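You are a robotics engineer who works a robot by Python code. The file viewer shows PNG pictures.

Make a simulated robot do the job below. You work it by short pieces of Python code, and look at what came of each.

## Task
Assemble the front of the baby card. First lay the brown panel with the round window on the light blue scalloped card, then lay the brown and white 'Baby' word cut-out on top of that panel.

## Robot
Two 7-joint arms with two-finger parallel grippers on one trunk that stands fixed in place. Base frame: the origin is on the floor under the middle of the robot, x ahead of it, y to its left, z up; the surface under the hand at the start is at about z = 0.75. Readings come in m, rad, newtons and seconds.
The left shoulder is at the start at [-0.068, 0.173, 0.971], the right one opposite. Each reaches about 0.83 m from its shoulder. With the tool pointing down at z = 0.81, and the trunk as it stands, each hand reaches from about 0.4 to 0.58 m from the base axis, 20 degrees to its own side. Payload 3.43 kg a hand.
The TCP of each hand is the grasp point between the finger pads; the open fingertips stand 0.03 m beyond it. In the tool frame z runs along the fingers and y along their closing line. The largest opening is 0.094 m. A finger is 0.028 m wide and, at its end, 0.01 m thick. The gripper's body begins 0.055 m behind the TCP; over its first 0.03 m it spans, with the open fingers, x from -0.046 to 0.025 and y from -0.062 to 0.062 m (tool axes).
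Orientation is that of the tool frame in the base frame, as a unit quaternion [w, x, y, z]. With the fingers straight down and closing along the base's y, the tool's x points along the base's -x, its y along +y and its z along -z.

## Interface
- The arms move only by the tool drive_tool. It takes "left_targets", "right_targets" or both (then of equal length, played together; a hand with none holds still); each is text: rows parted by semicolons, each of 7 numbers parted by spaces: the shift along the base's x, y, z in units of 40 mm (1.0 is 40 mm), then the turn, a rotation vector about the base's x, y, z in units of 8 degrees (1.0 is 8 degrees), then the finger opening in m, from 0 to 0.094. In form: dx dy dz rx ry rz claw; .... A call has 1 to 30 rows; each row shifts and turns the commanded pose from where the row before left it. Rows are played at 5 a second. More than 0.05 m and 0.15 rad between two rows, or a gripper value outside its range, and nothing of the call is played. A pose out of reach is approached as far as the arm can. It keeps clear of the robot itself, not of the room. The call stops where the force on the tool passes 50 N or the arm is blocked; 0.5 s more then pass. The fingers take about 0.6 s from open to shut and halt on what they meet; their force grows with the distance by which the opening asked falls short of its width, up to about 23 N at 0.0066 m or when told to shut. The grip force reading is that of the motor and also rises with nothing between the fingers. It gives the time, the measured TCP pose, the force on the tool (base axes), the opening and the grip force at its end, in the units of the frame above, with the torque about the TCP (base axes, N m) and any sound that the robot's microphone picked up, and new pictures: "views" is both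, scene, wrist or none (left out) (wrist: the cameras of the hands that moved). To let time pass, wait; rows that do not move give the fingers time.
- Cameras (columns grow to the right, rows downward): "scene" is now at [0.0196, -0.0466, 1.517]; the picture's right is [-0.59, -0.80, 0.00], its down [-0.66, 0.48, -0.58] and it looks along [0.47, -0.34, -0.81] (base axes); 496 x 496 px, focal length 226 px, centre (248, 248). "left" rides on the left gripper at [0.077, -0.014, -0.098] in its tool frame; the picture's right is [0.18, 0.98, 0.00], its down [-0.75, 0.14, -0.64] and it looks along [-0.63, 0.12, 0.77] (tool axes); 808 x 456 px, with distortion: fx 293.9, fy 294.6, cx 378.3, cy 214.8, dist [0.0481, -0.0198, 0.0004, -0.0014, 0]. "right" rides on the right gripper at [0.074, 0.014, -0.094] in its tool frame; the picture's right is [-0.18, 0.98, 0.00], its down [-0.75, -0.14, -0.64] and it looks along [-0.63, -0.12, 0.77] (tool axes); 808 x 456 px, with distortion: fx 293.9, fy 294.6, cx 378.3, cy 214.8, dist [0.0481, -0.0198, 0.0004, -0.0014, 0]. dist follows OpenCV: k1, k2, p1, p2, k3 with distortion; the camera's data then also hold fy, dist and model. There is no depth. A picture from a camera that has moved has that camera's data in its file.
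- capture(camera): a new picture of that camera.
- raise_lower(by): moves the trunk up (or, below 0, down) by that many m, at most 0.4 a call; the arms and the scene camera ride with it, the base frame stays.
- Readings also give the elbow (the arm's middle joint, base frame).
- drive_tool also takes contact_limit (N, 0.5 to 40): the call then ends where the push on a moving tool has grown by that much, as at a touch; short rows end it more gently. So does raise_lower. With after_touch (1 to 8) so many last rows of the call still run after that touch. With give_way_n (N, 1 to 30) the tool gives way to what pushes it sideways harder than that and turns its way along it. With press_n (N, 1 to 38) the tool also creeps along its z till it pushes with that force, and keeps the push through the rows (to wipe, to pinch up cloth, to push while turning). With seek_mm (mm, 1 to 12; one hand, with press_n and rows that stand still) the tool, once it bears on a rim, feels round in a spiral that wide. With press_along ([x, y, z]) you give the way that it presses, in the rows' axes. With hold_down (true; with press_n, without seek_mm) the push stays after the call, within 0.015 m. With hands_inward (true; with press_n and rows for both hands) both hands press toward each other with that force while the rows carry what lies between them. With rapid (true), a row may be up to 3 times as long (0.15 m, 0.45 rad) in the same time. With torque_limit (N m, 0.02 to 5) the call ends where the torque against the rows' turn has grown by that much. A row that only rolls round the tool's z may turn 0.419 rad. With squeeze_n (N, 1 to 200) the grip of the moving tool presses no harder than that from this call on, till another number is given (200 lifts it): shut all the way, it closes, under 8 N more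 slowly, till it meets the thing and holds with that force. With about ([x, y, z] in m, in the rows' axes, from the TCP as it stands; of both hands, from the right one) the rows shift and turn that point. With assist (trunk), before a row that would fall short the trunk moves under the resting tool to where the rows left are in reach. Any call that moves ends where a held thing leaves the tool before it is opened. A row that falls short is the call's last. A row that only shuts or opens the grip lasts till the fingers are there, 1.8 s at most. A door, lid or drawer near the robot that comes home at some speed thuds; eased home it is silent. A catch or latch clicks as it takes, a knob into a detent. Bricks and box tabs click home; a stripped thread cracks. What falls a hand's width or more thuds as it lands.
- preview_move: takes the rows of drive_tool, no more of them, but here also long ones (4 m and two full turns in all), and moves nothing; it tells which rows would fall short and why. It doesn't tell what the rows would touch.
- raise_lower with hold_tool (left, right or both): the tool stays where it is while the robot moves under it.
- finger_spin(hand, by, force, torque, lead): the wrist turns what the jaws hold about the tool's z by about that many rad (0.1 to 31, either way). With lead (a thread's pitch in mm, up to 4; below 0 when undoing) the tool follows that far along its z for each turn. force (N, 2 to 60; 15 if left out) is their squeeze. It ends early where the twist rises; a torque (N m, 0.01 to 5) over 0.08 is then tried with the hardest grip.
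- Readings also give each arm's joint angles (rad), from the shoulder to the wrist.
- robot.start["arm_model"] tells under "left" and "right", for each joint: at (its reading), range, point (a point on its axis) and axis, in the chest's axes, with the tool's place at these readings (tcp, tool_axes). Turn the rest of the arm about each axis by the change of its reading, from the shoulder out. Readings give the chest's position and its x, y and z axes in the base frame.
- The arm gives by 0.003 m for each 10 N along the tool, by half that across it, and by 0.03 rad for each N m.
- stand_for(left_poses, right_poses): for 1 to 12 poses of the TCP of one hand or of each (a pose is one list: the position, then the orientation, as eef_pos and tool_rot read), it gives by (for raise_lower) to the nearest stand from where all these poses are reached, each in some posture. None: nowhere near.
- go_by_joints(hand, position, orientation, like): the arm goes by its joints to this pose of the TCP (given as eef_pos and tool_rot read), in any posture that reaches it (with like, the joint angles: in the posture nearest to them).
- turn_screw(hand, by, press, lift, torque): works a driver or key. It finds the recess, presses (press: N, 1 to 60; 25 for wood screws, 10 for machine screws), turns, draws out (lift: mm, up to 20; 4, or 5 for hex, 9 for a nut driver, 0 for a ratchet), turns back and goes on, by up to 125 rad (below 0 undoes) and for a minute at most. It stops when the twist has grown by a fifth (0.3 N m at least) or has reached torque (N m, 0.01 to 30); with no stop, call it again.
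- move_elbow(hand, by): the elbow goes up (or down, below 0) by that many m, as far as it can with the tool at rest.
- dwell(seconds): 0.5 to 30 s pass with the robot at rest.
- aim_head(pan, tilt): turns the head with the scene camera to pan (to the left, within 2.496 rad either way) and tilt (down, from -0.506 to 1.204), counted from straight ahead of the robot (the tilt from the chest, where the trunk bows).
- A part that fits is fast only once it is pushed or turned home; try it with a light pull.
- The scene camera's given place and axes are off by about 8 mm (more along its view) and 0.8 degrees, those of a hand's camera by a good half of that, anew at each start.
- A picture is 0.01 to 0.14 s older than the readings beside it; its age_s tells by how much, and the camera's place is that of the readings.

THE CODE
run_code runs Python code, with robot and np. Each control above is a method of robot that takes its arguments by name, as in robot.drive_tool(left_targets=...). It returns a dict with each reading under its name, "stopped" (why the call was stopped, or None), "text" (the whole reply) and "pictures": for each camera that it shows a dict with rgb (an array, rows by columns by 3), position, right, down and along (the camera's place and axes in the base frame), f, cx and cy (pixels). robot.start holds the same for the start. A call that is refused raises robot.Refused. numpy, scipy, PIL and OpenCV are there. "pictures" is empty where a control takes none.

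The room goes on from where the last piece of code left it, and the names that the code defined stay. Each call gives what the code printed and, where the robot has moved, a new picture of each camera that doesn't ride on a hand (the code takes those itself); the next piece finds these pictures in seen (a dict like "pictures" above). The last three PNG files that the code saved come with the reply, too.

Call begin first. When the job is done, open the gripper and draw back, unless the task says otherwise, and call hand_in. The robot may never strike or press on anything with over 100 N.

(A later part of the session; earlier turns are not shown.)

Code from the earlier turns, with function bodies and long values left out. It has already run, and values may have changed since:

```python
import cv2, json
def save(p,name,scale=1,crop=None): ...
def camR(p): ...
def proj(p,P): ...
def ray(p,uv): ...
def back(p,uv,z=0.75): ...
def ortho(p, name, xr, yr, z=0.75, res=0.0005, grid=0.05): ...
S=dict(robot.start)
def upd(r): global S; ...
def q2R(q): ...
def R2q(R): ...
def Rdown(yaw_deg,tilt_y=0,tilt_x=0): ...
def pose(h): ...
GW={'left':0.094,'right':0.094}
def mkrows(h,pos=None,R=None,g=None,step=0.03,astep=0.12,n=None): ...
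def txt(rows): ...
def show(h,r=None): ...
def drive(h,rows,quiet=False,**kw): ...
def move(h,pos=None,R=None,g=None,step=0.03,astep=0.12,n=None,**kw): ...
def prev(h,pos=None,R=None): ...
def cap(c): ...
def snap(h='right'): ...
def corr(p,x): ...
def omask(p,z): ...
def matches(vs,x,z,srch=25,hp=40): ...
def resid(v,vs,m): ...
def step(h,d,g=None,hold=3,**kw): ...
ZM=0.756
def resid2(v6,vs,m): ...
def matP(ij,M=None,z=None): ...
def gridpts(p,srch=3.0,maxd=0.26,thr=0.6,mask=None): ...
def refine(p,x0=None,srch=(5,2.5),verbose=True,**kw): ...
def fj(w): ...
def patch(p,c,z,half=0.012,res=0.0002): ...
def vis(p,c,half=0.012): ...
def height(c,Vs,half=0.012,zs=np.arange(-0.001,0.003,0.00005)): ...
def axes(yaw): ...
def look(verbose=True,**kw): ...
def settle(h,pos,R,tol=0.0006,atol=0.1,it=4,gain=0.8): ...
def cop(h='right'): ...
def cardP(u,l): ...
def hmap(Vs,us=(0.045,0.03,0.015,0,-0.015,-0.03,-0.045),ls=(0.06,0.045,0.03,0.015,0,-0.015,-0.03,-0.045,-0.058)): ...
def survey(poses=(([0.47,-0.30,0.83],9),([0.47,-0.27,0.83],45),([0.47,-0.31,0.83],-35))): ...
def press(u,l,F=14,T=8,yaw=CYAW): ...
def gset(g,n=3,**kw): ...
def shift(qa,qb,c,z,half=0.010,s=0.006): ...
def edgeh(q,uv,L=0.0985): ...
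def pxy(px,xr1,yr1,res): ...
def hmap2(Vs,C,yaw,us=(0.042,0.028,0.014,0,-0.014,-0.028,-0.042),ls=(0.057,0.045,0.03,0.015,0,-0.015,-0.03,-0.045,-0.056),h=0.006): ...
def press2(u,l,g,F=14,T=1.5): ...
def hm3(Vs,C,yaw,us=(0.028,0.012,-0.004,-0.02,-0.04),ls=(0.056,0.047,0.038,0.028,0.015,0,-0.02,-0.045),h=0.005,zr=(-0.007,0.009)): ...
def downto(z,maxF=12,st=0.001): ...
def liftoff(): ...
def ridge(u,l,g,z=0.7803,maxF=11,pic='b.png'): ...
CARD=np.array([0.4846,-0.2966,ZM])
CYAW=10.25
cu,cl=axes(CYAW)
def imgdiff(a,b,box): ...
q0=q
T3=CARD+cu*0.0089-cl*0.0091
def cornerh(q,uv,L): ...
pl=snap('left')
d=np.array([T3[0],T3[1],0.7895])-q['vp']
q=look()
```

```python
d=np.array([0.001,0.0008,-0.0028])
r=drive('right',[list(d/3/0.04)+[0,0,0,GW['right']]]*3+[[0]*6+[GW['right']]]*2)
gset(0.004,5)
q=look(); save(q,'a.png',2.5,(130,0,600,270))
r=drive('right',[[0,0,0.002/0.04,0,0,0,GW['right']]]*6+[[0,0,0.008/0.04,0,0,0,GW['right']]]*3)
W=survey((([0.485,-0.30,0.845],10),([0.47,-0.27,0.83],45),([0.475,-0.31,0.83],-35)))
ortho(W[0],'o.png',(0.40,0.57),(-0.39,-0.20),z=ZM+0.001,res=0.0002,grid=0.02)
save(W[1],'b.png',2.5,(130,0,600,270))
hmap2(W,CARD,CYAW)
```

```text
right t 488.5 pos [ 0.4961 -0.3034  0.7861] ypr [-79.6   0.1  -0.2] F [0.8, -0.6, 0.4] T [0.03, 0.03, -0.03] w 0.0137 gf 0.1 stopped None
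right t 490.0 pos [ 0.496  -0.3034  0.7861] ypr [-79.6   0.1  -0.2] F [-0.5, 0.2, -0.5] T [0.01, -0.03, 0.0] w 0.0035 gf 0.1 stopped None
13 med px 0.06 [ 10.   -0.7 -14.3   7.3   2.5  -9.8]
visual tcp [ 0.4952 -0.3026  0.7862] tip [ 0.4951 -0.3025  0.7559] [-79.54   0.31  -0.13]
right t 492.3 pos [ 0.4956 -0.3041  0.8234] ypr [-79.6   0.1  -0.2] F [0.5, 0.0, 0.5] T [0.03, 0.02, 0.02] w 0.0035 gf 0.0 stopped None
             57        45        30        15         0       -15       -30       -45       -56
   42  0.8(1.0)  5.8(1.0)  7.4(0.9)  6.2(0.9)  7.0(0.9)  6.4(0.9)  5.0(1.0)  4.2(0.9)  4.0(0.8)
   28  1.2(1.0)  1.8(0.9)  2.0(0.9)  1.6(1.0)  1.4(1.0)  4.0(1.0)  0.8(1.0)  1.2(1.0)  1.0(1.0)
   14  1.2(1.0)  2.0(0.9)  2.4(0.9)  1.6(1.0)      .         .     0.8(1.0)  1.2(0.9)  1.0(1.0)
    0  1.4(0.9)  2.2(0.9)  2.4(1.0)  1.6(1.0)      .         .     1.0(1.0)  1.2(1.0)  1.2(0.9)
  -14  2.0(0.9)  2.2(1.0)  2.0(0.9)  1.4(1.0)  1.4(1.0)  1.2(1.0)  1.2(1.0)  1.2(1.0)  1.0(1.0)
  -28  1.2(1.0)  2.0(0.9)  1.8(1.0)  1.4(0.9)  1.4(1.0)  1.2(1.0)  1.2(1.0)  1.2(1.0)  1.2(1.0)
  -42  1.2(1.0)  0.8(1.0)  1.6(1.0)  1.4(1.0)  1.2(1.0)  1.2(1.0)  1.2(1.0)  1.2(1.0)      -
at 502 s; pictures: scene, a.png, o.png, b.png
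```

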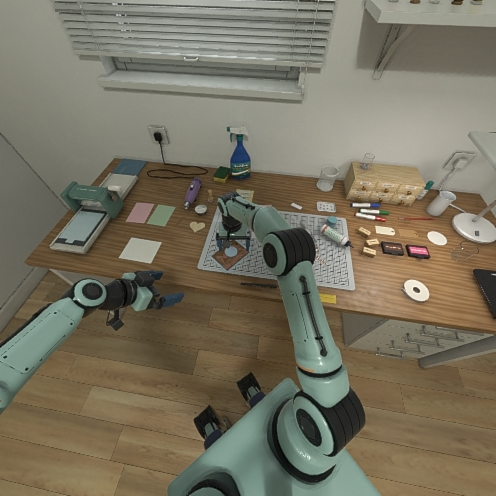

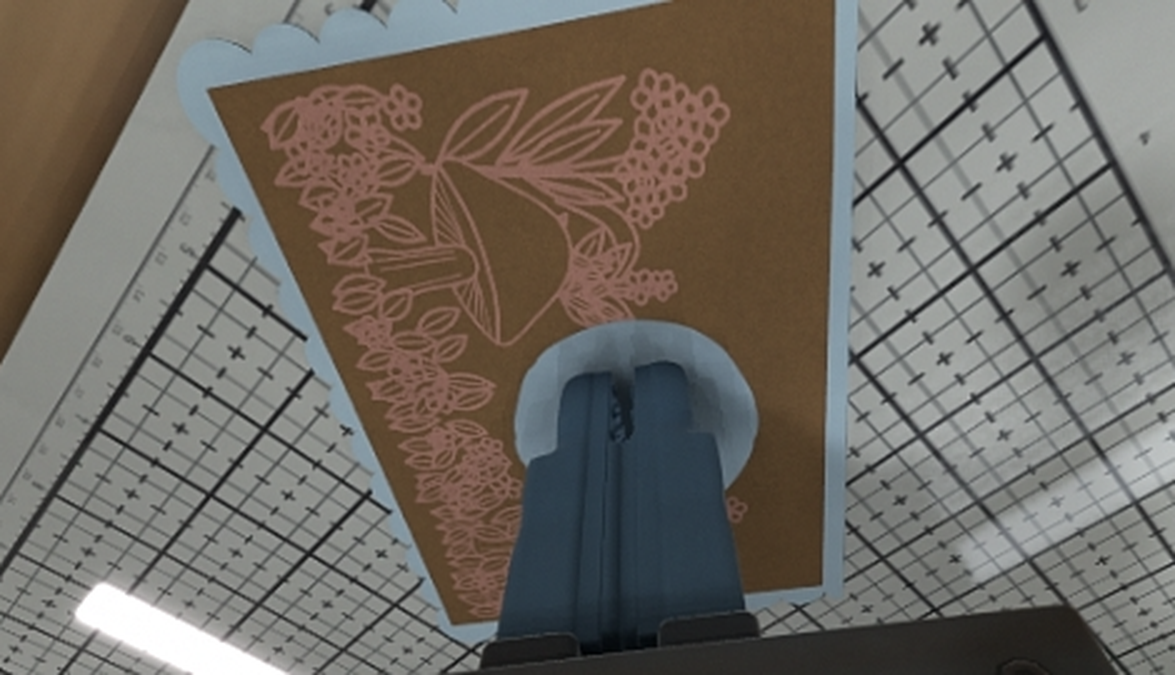

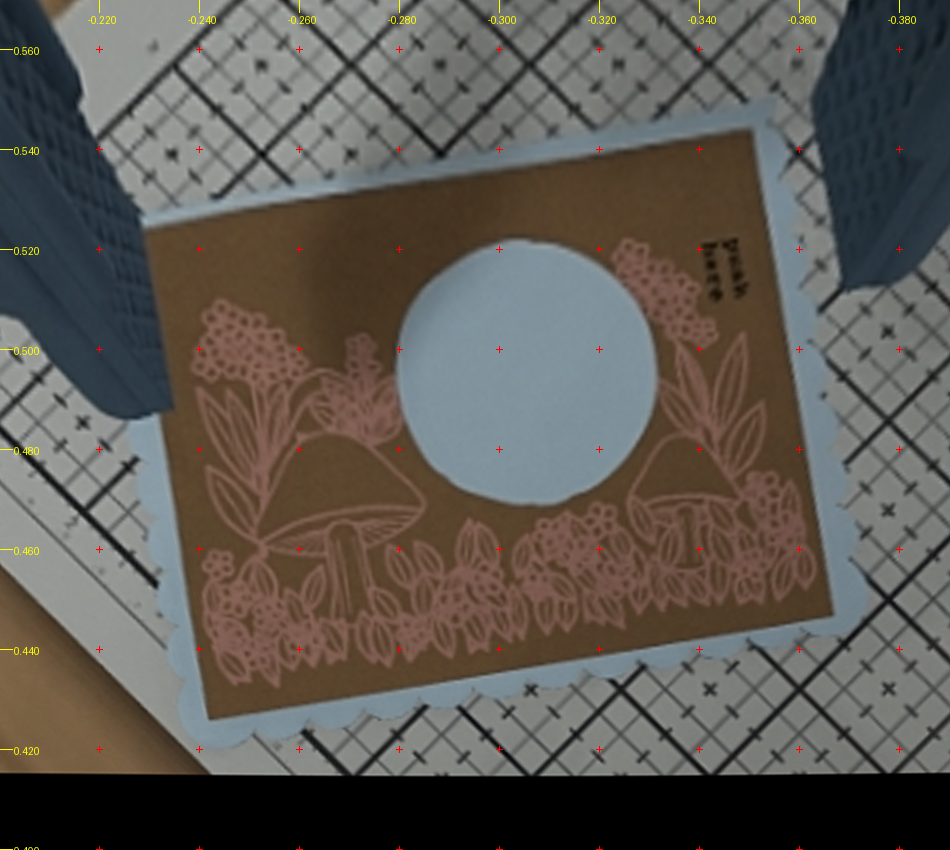

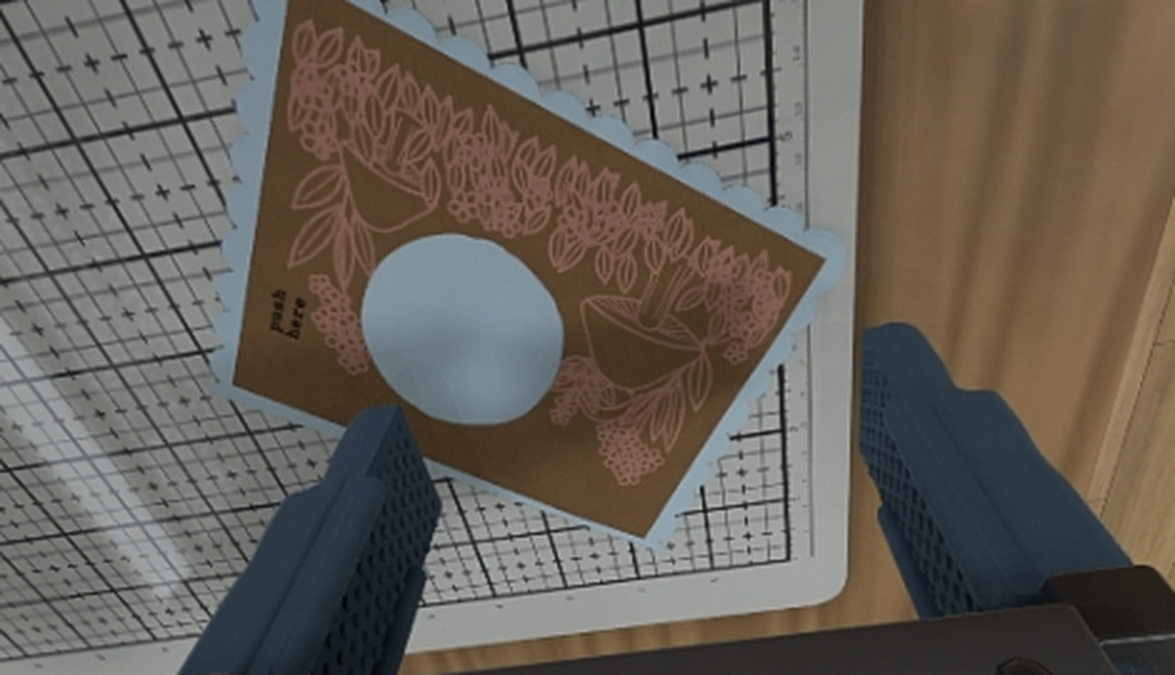

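```python
hmap2(W,CARD,CYAW,us=(0.049,-0.049),h=0.006)
WP=W
move('right',[0.36,-0.45,0.85],Rdown(-50),quiet=True)
move('right',[0.262,-0.585,0.82],Rdown(-76),g=0.094); step('right',[0,0,0],hold=1,quiet=True)
q=look(); save(q,'a.png',1.5)
ortho(q,'o.png',(0.19,0.35),(-0.65,-0.49),z=ZM+0.001,res=0.00016,grid=0.02)
```

```text
57        45        30        15         0       -15       -30       -45       -56
   49  0.8(1.0)  0.0(1.0)  1.6(1.0)  0.8(1.0)      -     0.6(1.0)  0.2(1.0)  0.0(1.0)  1.0(1.0)
  -49  0.0(1.0)  0.0(1.0)  0.0(1.0)  0.2(1.0)  0.4(1.0)  0.2(1.0)  0.4(1.0)  0.4(1.0)      -   
right t 505.3 pos [ 0.2608 -0.5851  0.8189] ypr [-75.6   0.2   0. ] F [0.6, -0.4, -0.6] T [0.0, -0.03, 0.02] w 0.0941 gf 0.1 stopped None
34 med px 0.08 [  7.1   0.3 -13.5   6.6   3.7  -8.7]
visual tcp [ 0.2615 -0.5871  0.8183] tip [ 0.2615 -0.5869  0.788 ] [-7.562e+01  3.600e-01  7.000e-02]
at 506 s; pictures: scene, a.png, o.png
```

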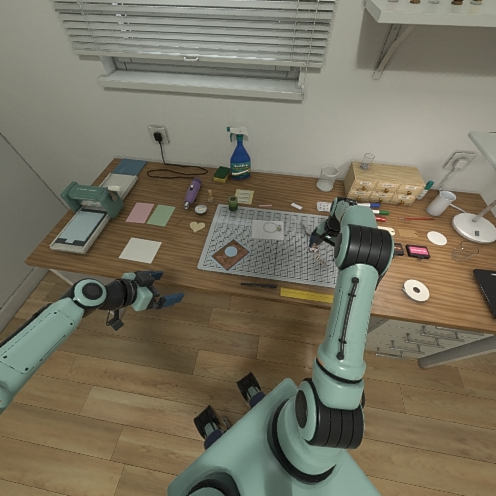

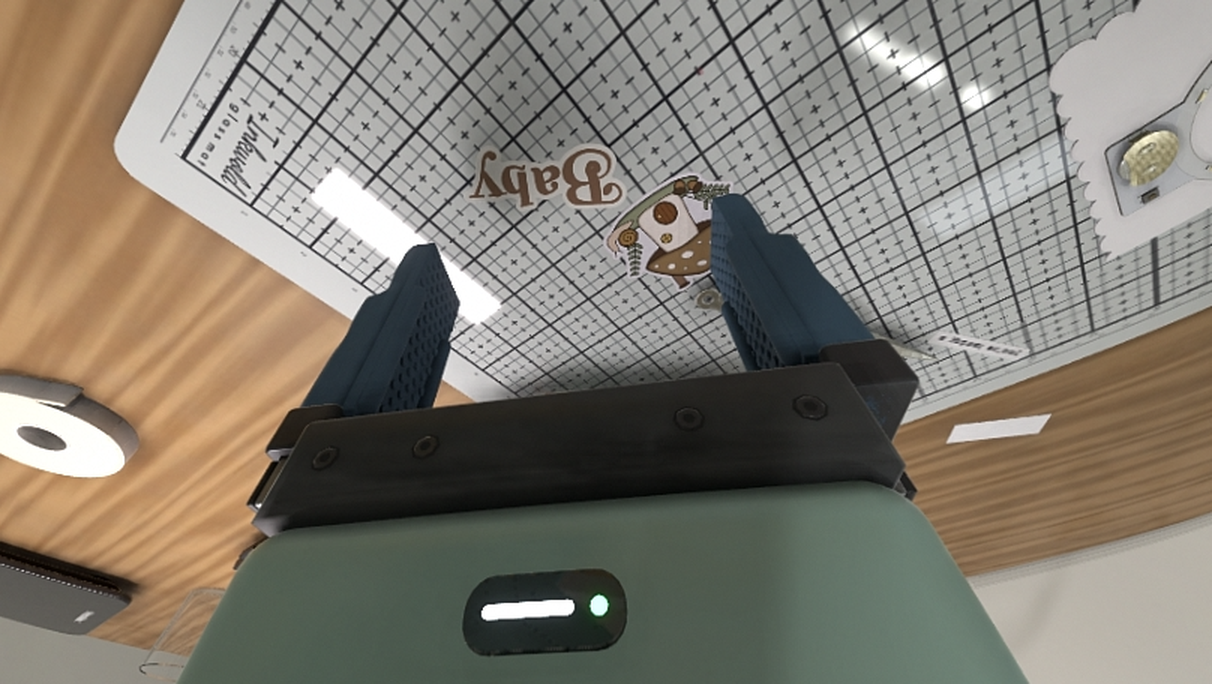

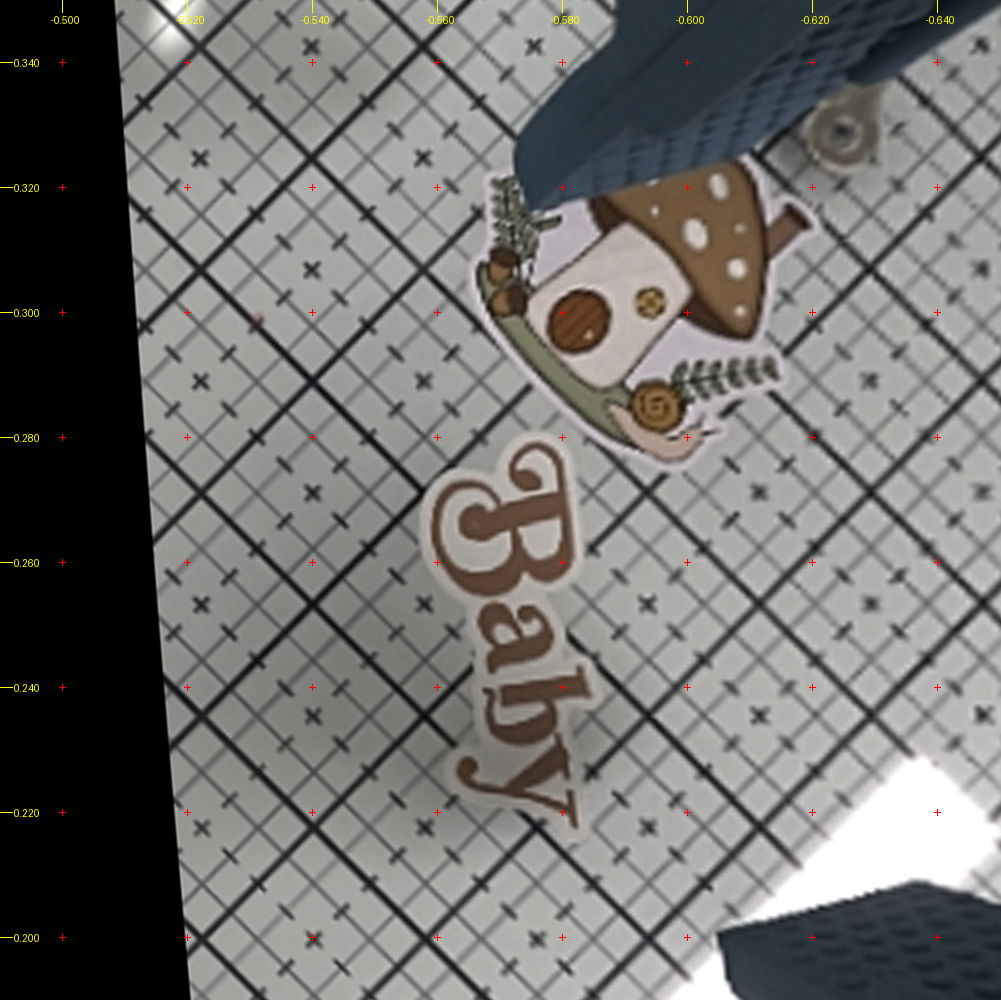

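```python
WC=np.array([0.2481,-0.5719,ZM]); WY=-85.5; wu,wl=axes(WY)
RG=Rdown(WY-90)
GC=WC+wl*0.003
G2=GC+RG.apply([0,0.0012,0])   # fingers sit 1.2 mm off in tool y
prev('right',[G2[0],G2[1],0.80],RG)
move('right',[G2[0],G2[1],0.815],RG,g=0.037)
move('right',[G2[0],G2[1],0.80],RG,quiet=True)
settle('right',[G2[0],G2[1],0.793],RG,it=4,gain=0.6)
q=look(); print(G2)
save(q,'a.png',4,(260,70,520,260))
```

```text
every row is in reach
right t 509.4 pos [ 0.2529 -0.5728  0.8163] ypr [-1.756e+02  1.000e-01  0.000e+00] F [-1.1, -0.6, -0.7] T [-0.01, 0.04, -0.02] w 0.0368 gf 0.0 stopped None
right t 513.0 pos [ 0.2524 -0.5725  0.7933] ypr [-175.3   -0.3   -0. ] F [0.0, 0.4, -0.3] T [0.02, 0.02, 0.01] w 0.0368 gf 0.1 stopped None
20 med px 0.06 [  9.   -0.6 -14.6   6.6   4.1 -10.1]
visual tcp [ 0.2525 -0.572   0.7936] tip [ 0.2524 -0.5721  0.7633] [-1.7522e+02 -5.0000e-02  1.2000e-01]
[ 0.2511849  -0.57286092  0.756     ]
at 513 s; pictures: scene, a.png
```

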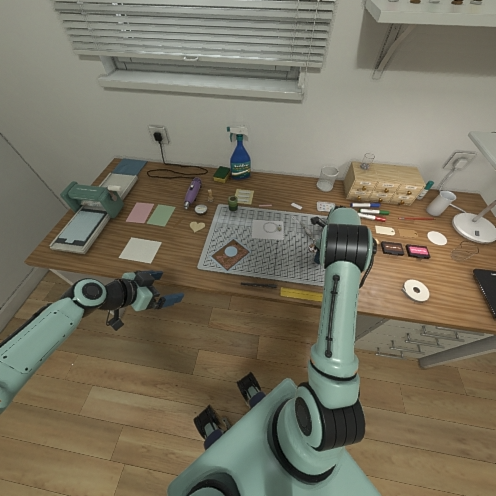

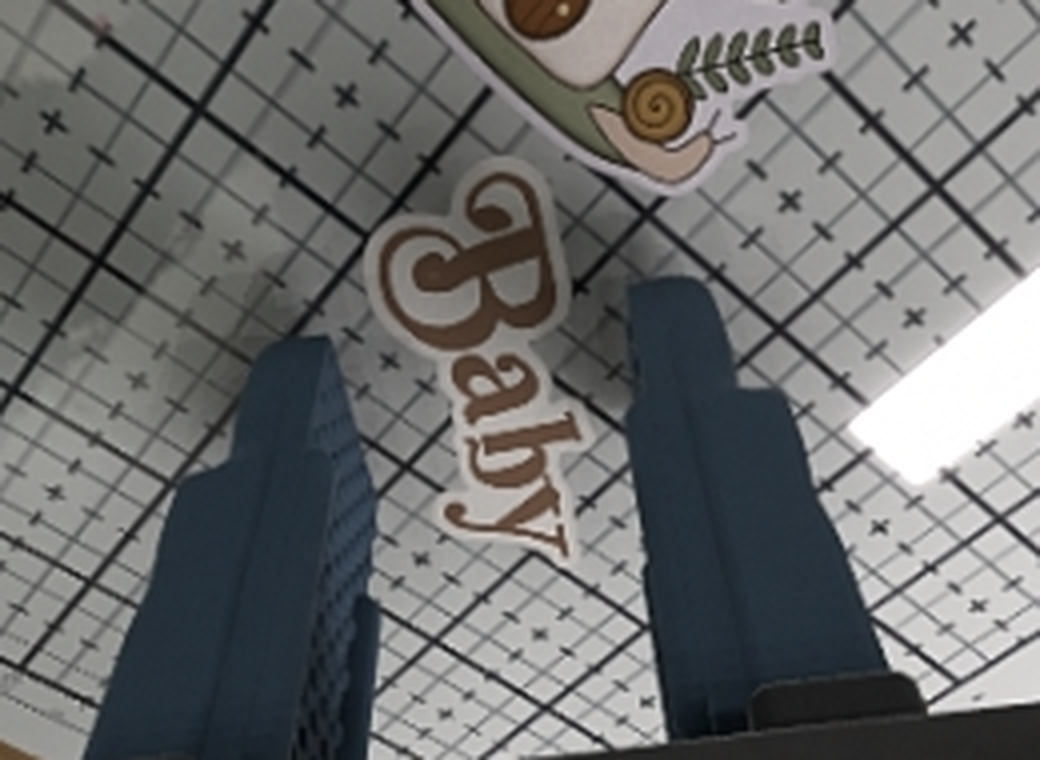

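```python
r=drive('right',[[0,0,-0.001/0.04,0,0,0,GW['right']]]*12,contact_limit=3)
for i in range(4):
    step('right',[0,0,-0.0004],hold=2); cop()
    if S['right_contact_force'][2]>1.8: break
q=look(); save(q,'a0.png',4,(260,70,520,260))
gset(0.032,3,squeeze_n=3)
gset(0.0245,6,squeeze_n=3); cop()
q=look(); save(q,'a.png',4,(260,70,520,260))
```

```text
right t 515.8 pos [ 0.2518 -0.5723  0.7862] ypr [-175.3   -0.3   -0. ] F [-0.1, 0.0, 0.3] T [0.04, -0.02, -0.01] w 0.037 gf 0.0 stopped stopped in row 12 (right hand): the force on the tool changed by as much as was asked; the commanded pose now lies on the row's line, as far along as the tool got
right t 516.5 pos [ 0.2518 -0.5723  0.7862] ypr [-175.3   -0.3   -0. ] F [0.4, -1.1, 0.3] T [0.01, -0.04, 0.01] w 0.0368 gf 0.1 stopped None
  tool F [ 0.3  1.1 -0.3] T about tip [ 0.04   0.031 -0.01 ] cop x,y mm [ 104. -134.]
right t 517.2 pos [ 0.2517 -0.5724  0.7862] ypr [-175.2   -0.3   -0. ] F [0.5, 0.4, 2.6] T [0.01, -0.03, 0.02] w 0.0368 gf 0.0 stopped None
  tool F [ 0.5 -0.4 -2.6] T about tip [-0.003  0.015 -0.02 ] cop x,y mm [6. 1.]
18 med px 0.05 [  9.7  -0.8 -13.4   7.8   3.2  -8. ]
visual tcp [ 0.2523 -0.5714  0.7854] tip [ 0.2522 -0.5714  0.7551] [-1.7522e+02 -9.0000e-02  6.0000e-02]
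right t 518.4 pos [ 0.2515 -0.5721  0.7861] ypr [-175.2   -0.2   -0. ] F [-0.5, 0.1, 2.7] T [0.03, -0.05, 0.02] w 0.0324 gf 2.4 stopped None
right t 519.8 pos [ 0.2515 -0.5721  0.7861] ypr [-175.2   -0.2   -0. ] F [-0.2, 1.1, 2.6] T [0.05, -0.04, 0.0] w 0.0324 gf 2.7 stopped None
  tool F [-0.1 -1.1 -2.6] T about tip [ 0.013  0.048 -0.   ] cop x,y mm [18. -5.]
18 med px 0.05 [  9.6  -0.9 -13.4   7.8   3.3  -8. ]
visual tcp [ 0.252  -0.571   0.7853] tip [ 0.252 -0.571  0.755] [-1.7522e+02  2.0000e-02  6.0000e-02]
at 520 s; pictures: scene, a0.png, a.png
```

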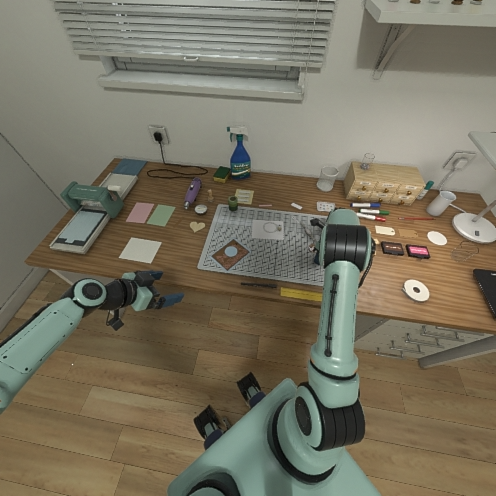

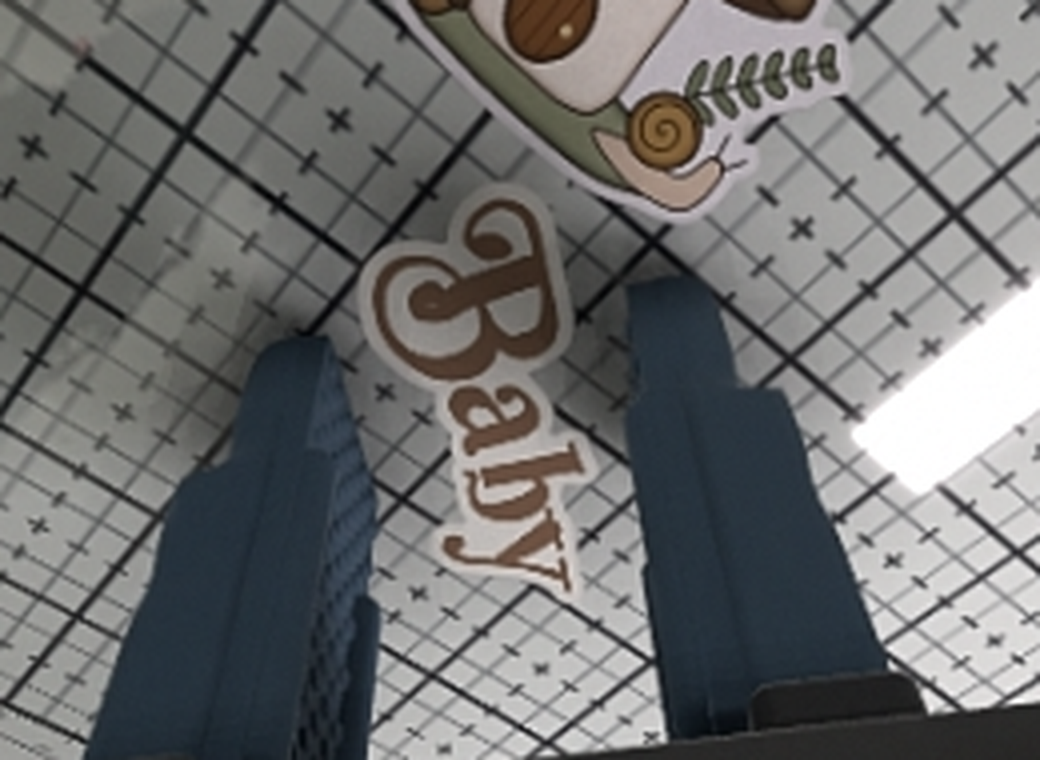

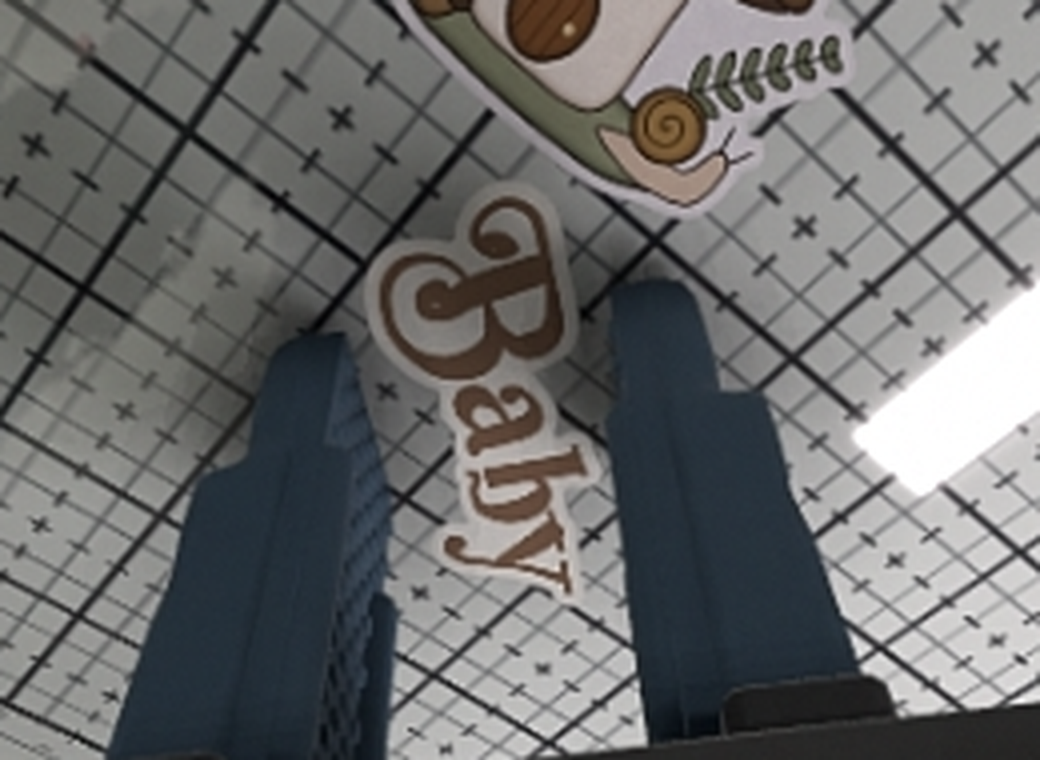

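```python
qg=q
r=drive('right',[[0,0,0.001/0.04,0,0,0,GW['right']]]*4+[[0,0,0.002/0.04,0,0,0,GW['right']]]*4+[[0]*6+[GW['right']]]*2)
q=look(); save(q,'a.png',4,(260,70,520,260))
ortho(qg,'o.png',(0.20,0.32),(-0.63,-0.51),z=ZM+0.001,res=0.00012,grid=0.01)
```

```text
right t 522.3 pos [ 0.2507 -0.5722  0.7957] ypr [-175.2   -0.3   -0. ] F [-0.3, -0.5, -0.1] T [0.0, -0.01, -0.02] w 0.0274 gf 1.0 stopped stopped in row 10 (right hand): the held thing left the tool; the commanded pose is now the measured one
19 med px 0.06 [  9.5  -0.8 -14.1   8.3   4.   -8.6]
visual tcp [ 0.2512 -0.5711  0.7955] tip [ 0.2512 -0.5711  0.7652] [-1.7519e+02 -5.0000e-02  3.0000e-02]
at 522 s; pictures: scene, a.png, o.png
```

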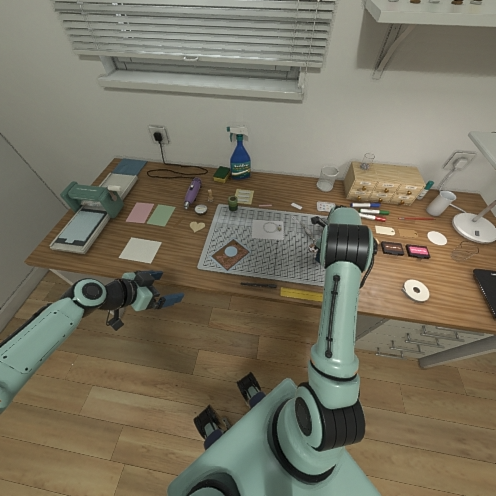

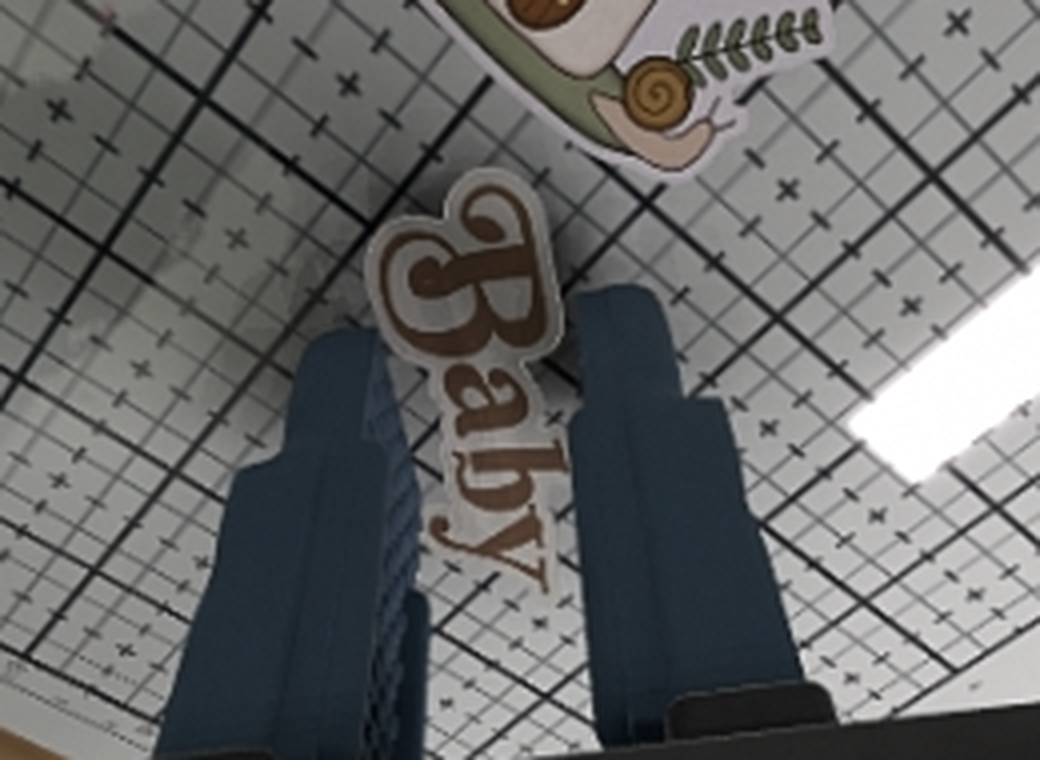

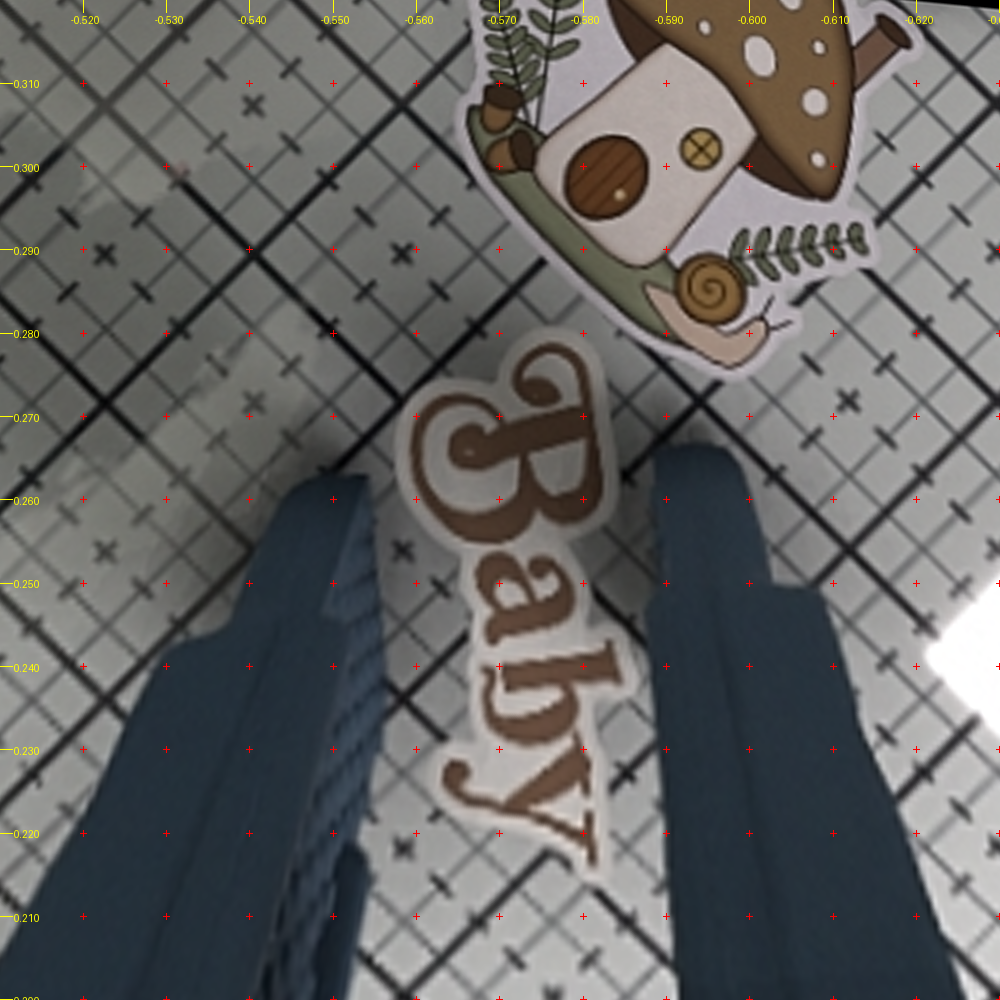

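```python
r=upd(robot.dwell(seconds=0.5)); show('right')
q=look(); save(q,'a.png',6,(310,90,470,240))
ortho(q,'o.png',(0.20,0.32),(-0.63,-0.51),z=ZM+0.001,res=0.00012,grid=0.01)
```

```text
right t 522.9 pos [ 0.2508 -0.5722  0.7957] ypr [-175.2   -0.3   -0. ] F [1.2, 0.0, 0.1] T [0.01, -0.02, 0.01] w 0.0243 gf 1.1 stopped None
19 med px 0.06 [  9.6  -0.8 -14.1   8.3   4.   -8.6]
visual tcp [ 0.2514 -0.5711  0.7955] tip [ 0.2514 -0.5711  0.7652] [-1.7519e+02 -5.0000e-02  3.0000e-02]
at 523 s; pictures: scene, a.png, o.png
```

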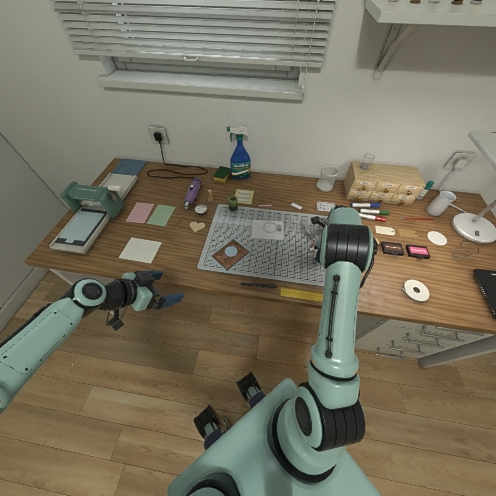

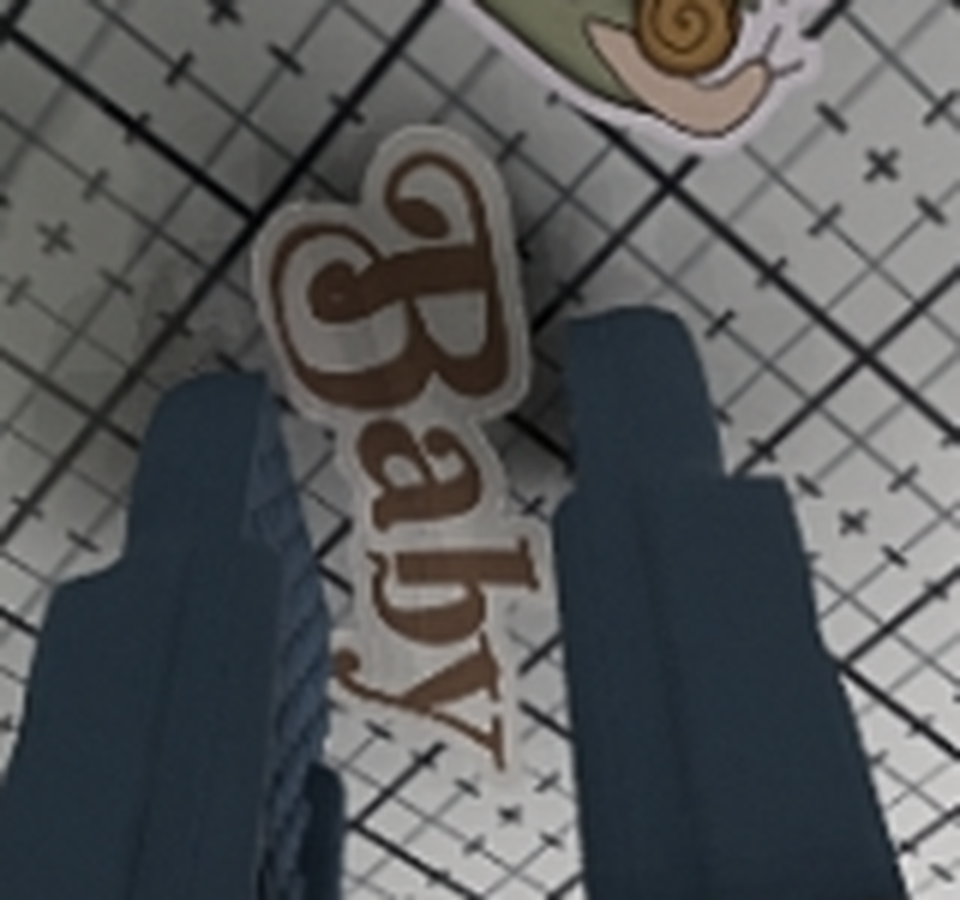

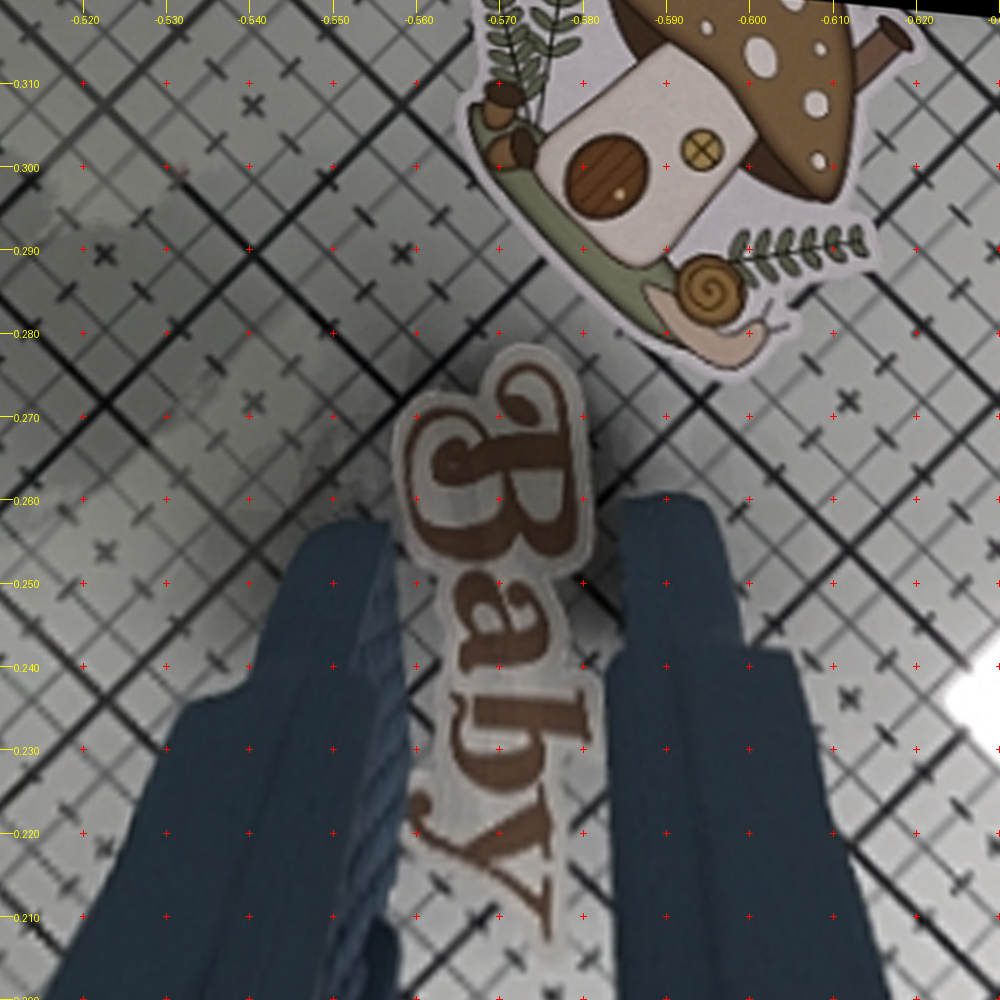

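```python
r=drive('right',[[0,0,-0.0014/0.04,0,0,0,GW['right']]]*5+[[0]*6+[GW['right']]]*1,contact_limit=3)
q=look(False); save(q,'a0.png',6,(310,90,470,240))
gset(0.030,3,squeeze_n=200); gset(0.038,4)
q=look(); save(q,'a.png',6,(310,90,470,240))
ortho(q,'o.png',(0.20,0.32),(-0.63,-0.51),z=ZM+0.001,res=0.00012,grid=0.01)
```

```text
right t 524.6 pos [ 0.2507 -0.5725  0.7917] ypr [-175.2   -0.3   -0. ] F [-1.9, 0.6, 1.0] T [0.01, -0.02, -0.02] w 0.0251 gf 2.0 stopped stopped in row 6 (right hand): the force on the tool changed by as much as was asked; the commanded pose now lies on the row's line, as far along as the tool got
right t 525.4 pos [ 0.2501 -0.5721  0.7908] ypr [-175.2   -0.3   -0. ] F [0.3, -0.2, 0.3] T [0.01, -0.03, 0.03] w 0.0298 gf 0.0 stopped None
right t 526.5 pos [ 0.2519 -0.5722  0.7915] ypr [-175.2   -0.3   -0. ] F [0.1, 0.3, -0.4] T [0.01, 0.02, 0.01] w 0.0382 gf 0.1 stopped None
19 med px 0.05 [  9.   -1.2 -13.7   7.1   1.2  -9.7]
visual tcp [ 0.2516 -0.571   0.7911] tip [ 0.2515 -0.5711  0.7608] [-1.7512e+02 -2.1000e-01  1.0000e-01]
at 527 s; pictures: scene, a0.png, a.png, o.png
```

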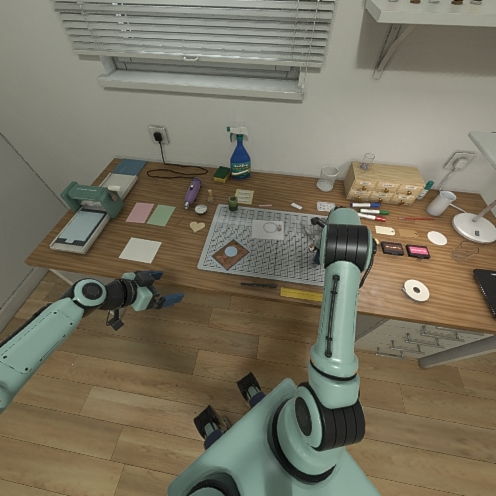

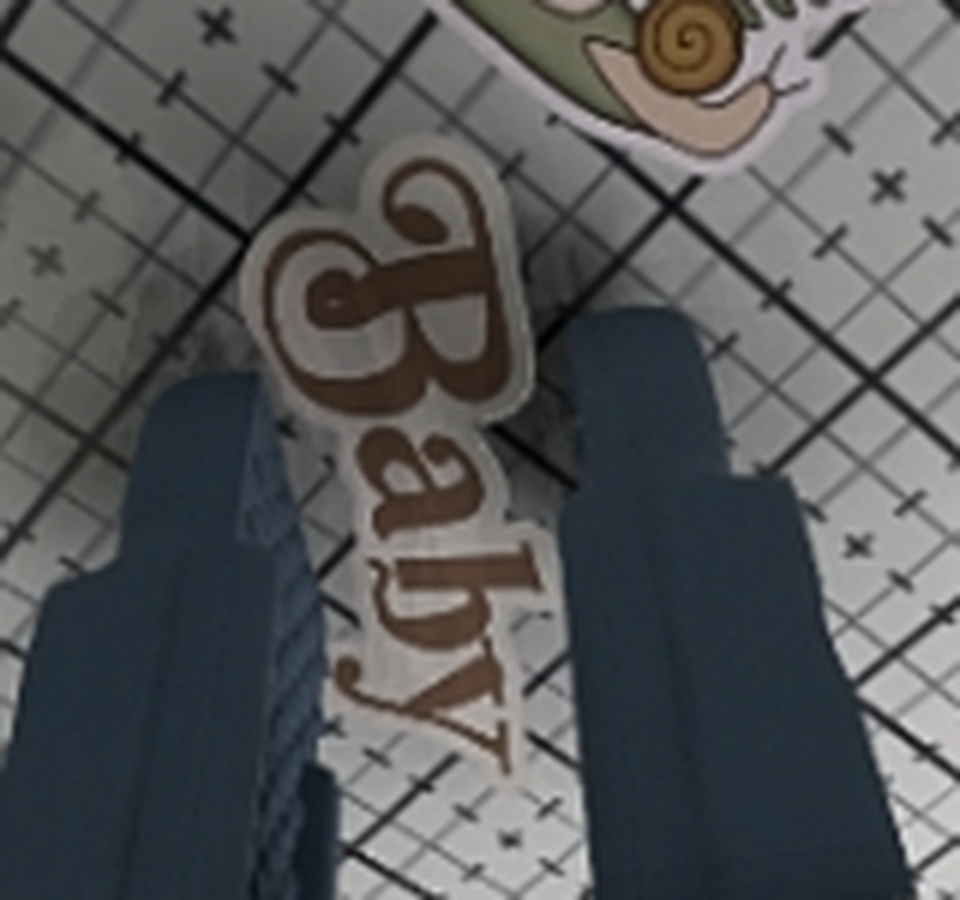

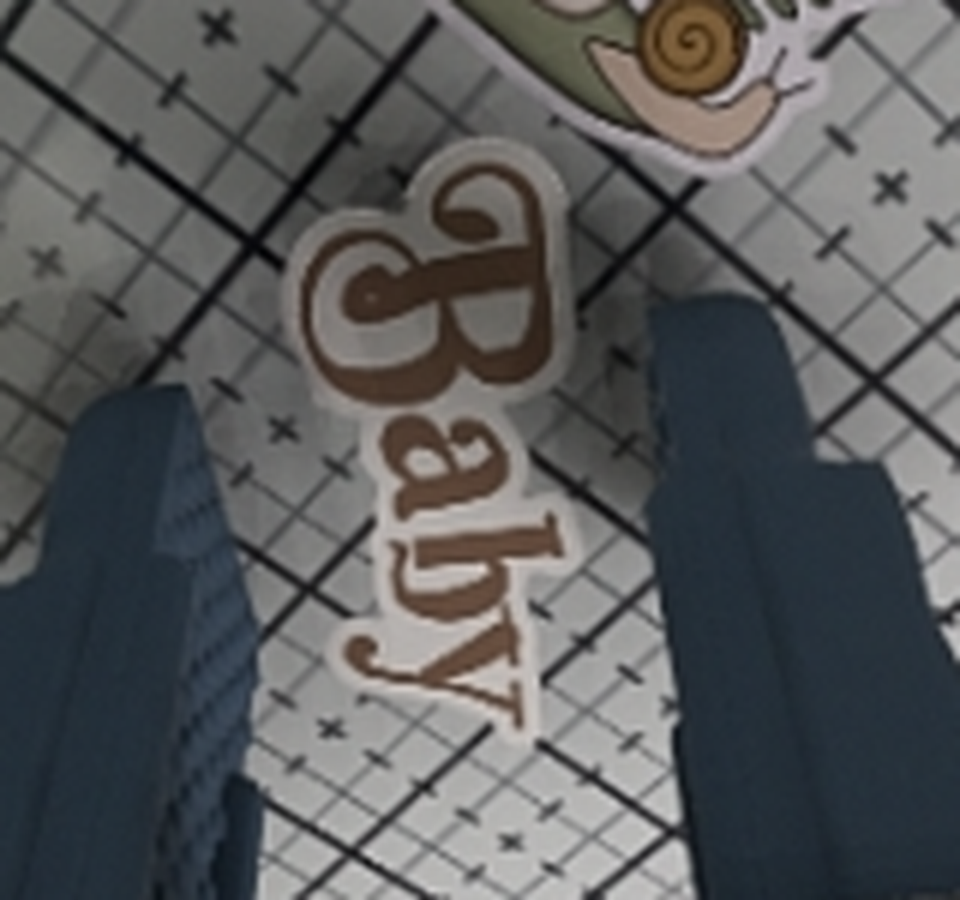

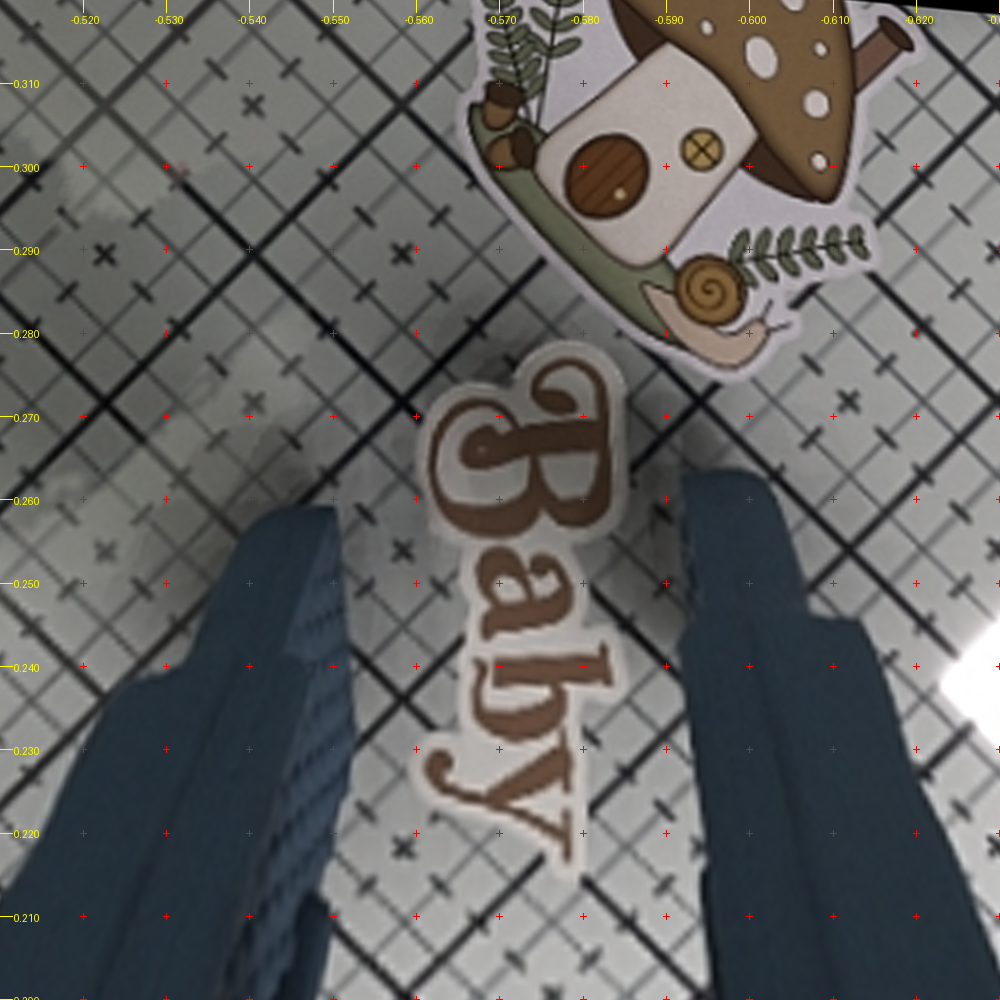

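```python
import inspect
print(pose('right'))
q=look()
save(q,'cur.png',2)
```

```text
(array([ 0.2519, -0.5722,  0.7915]), Rotation.from_matrix(array([[ 9.96453198e-01,  8.39349693e-02, -5.99535495e-03],
                            [ 8.39349693e-02, -9.96471202e-01, -2.52056965e-04],
                            [-5.99535495e-03, -2.52056965e-04, -9.99981996e-01]])))
19 med px 0.05 [  9.   -1.2 -13.7   7.1   1.2  -9.7]
visual tcp [ 0.2516 -0.571   0.7911] tip [ 0.2515 -0.5711  0.7608] [-1.7512e+02 -2.1000e-01  1.0000e-01]
at 527 s; pictures: cur.png
```

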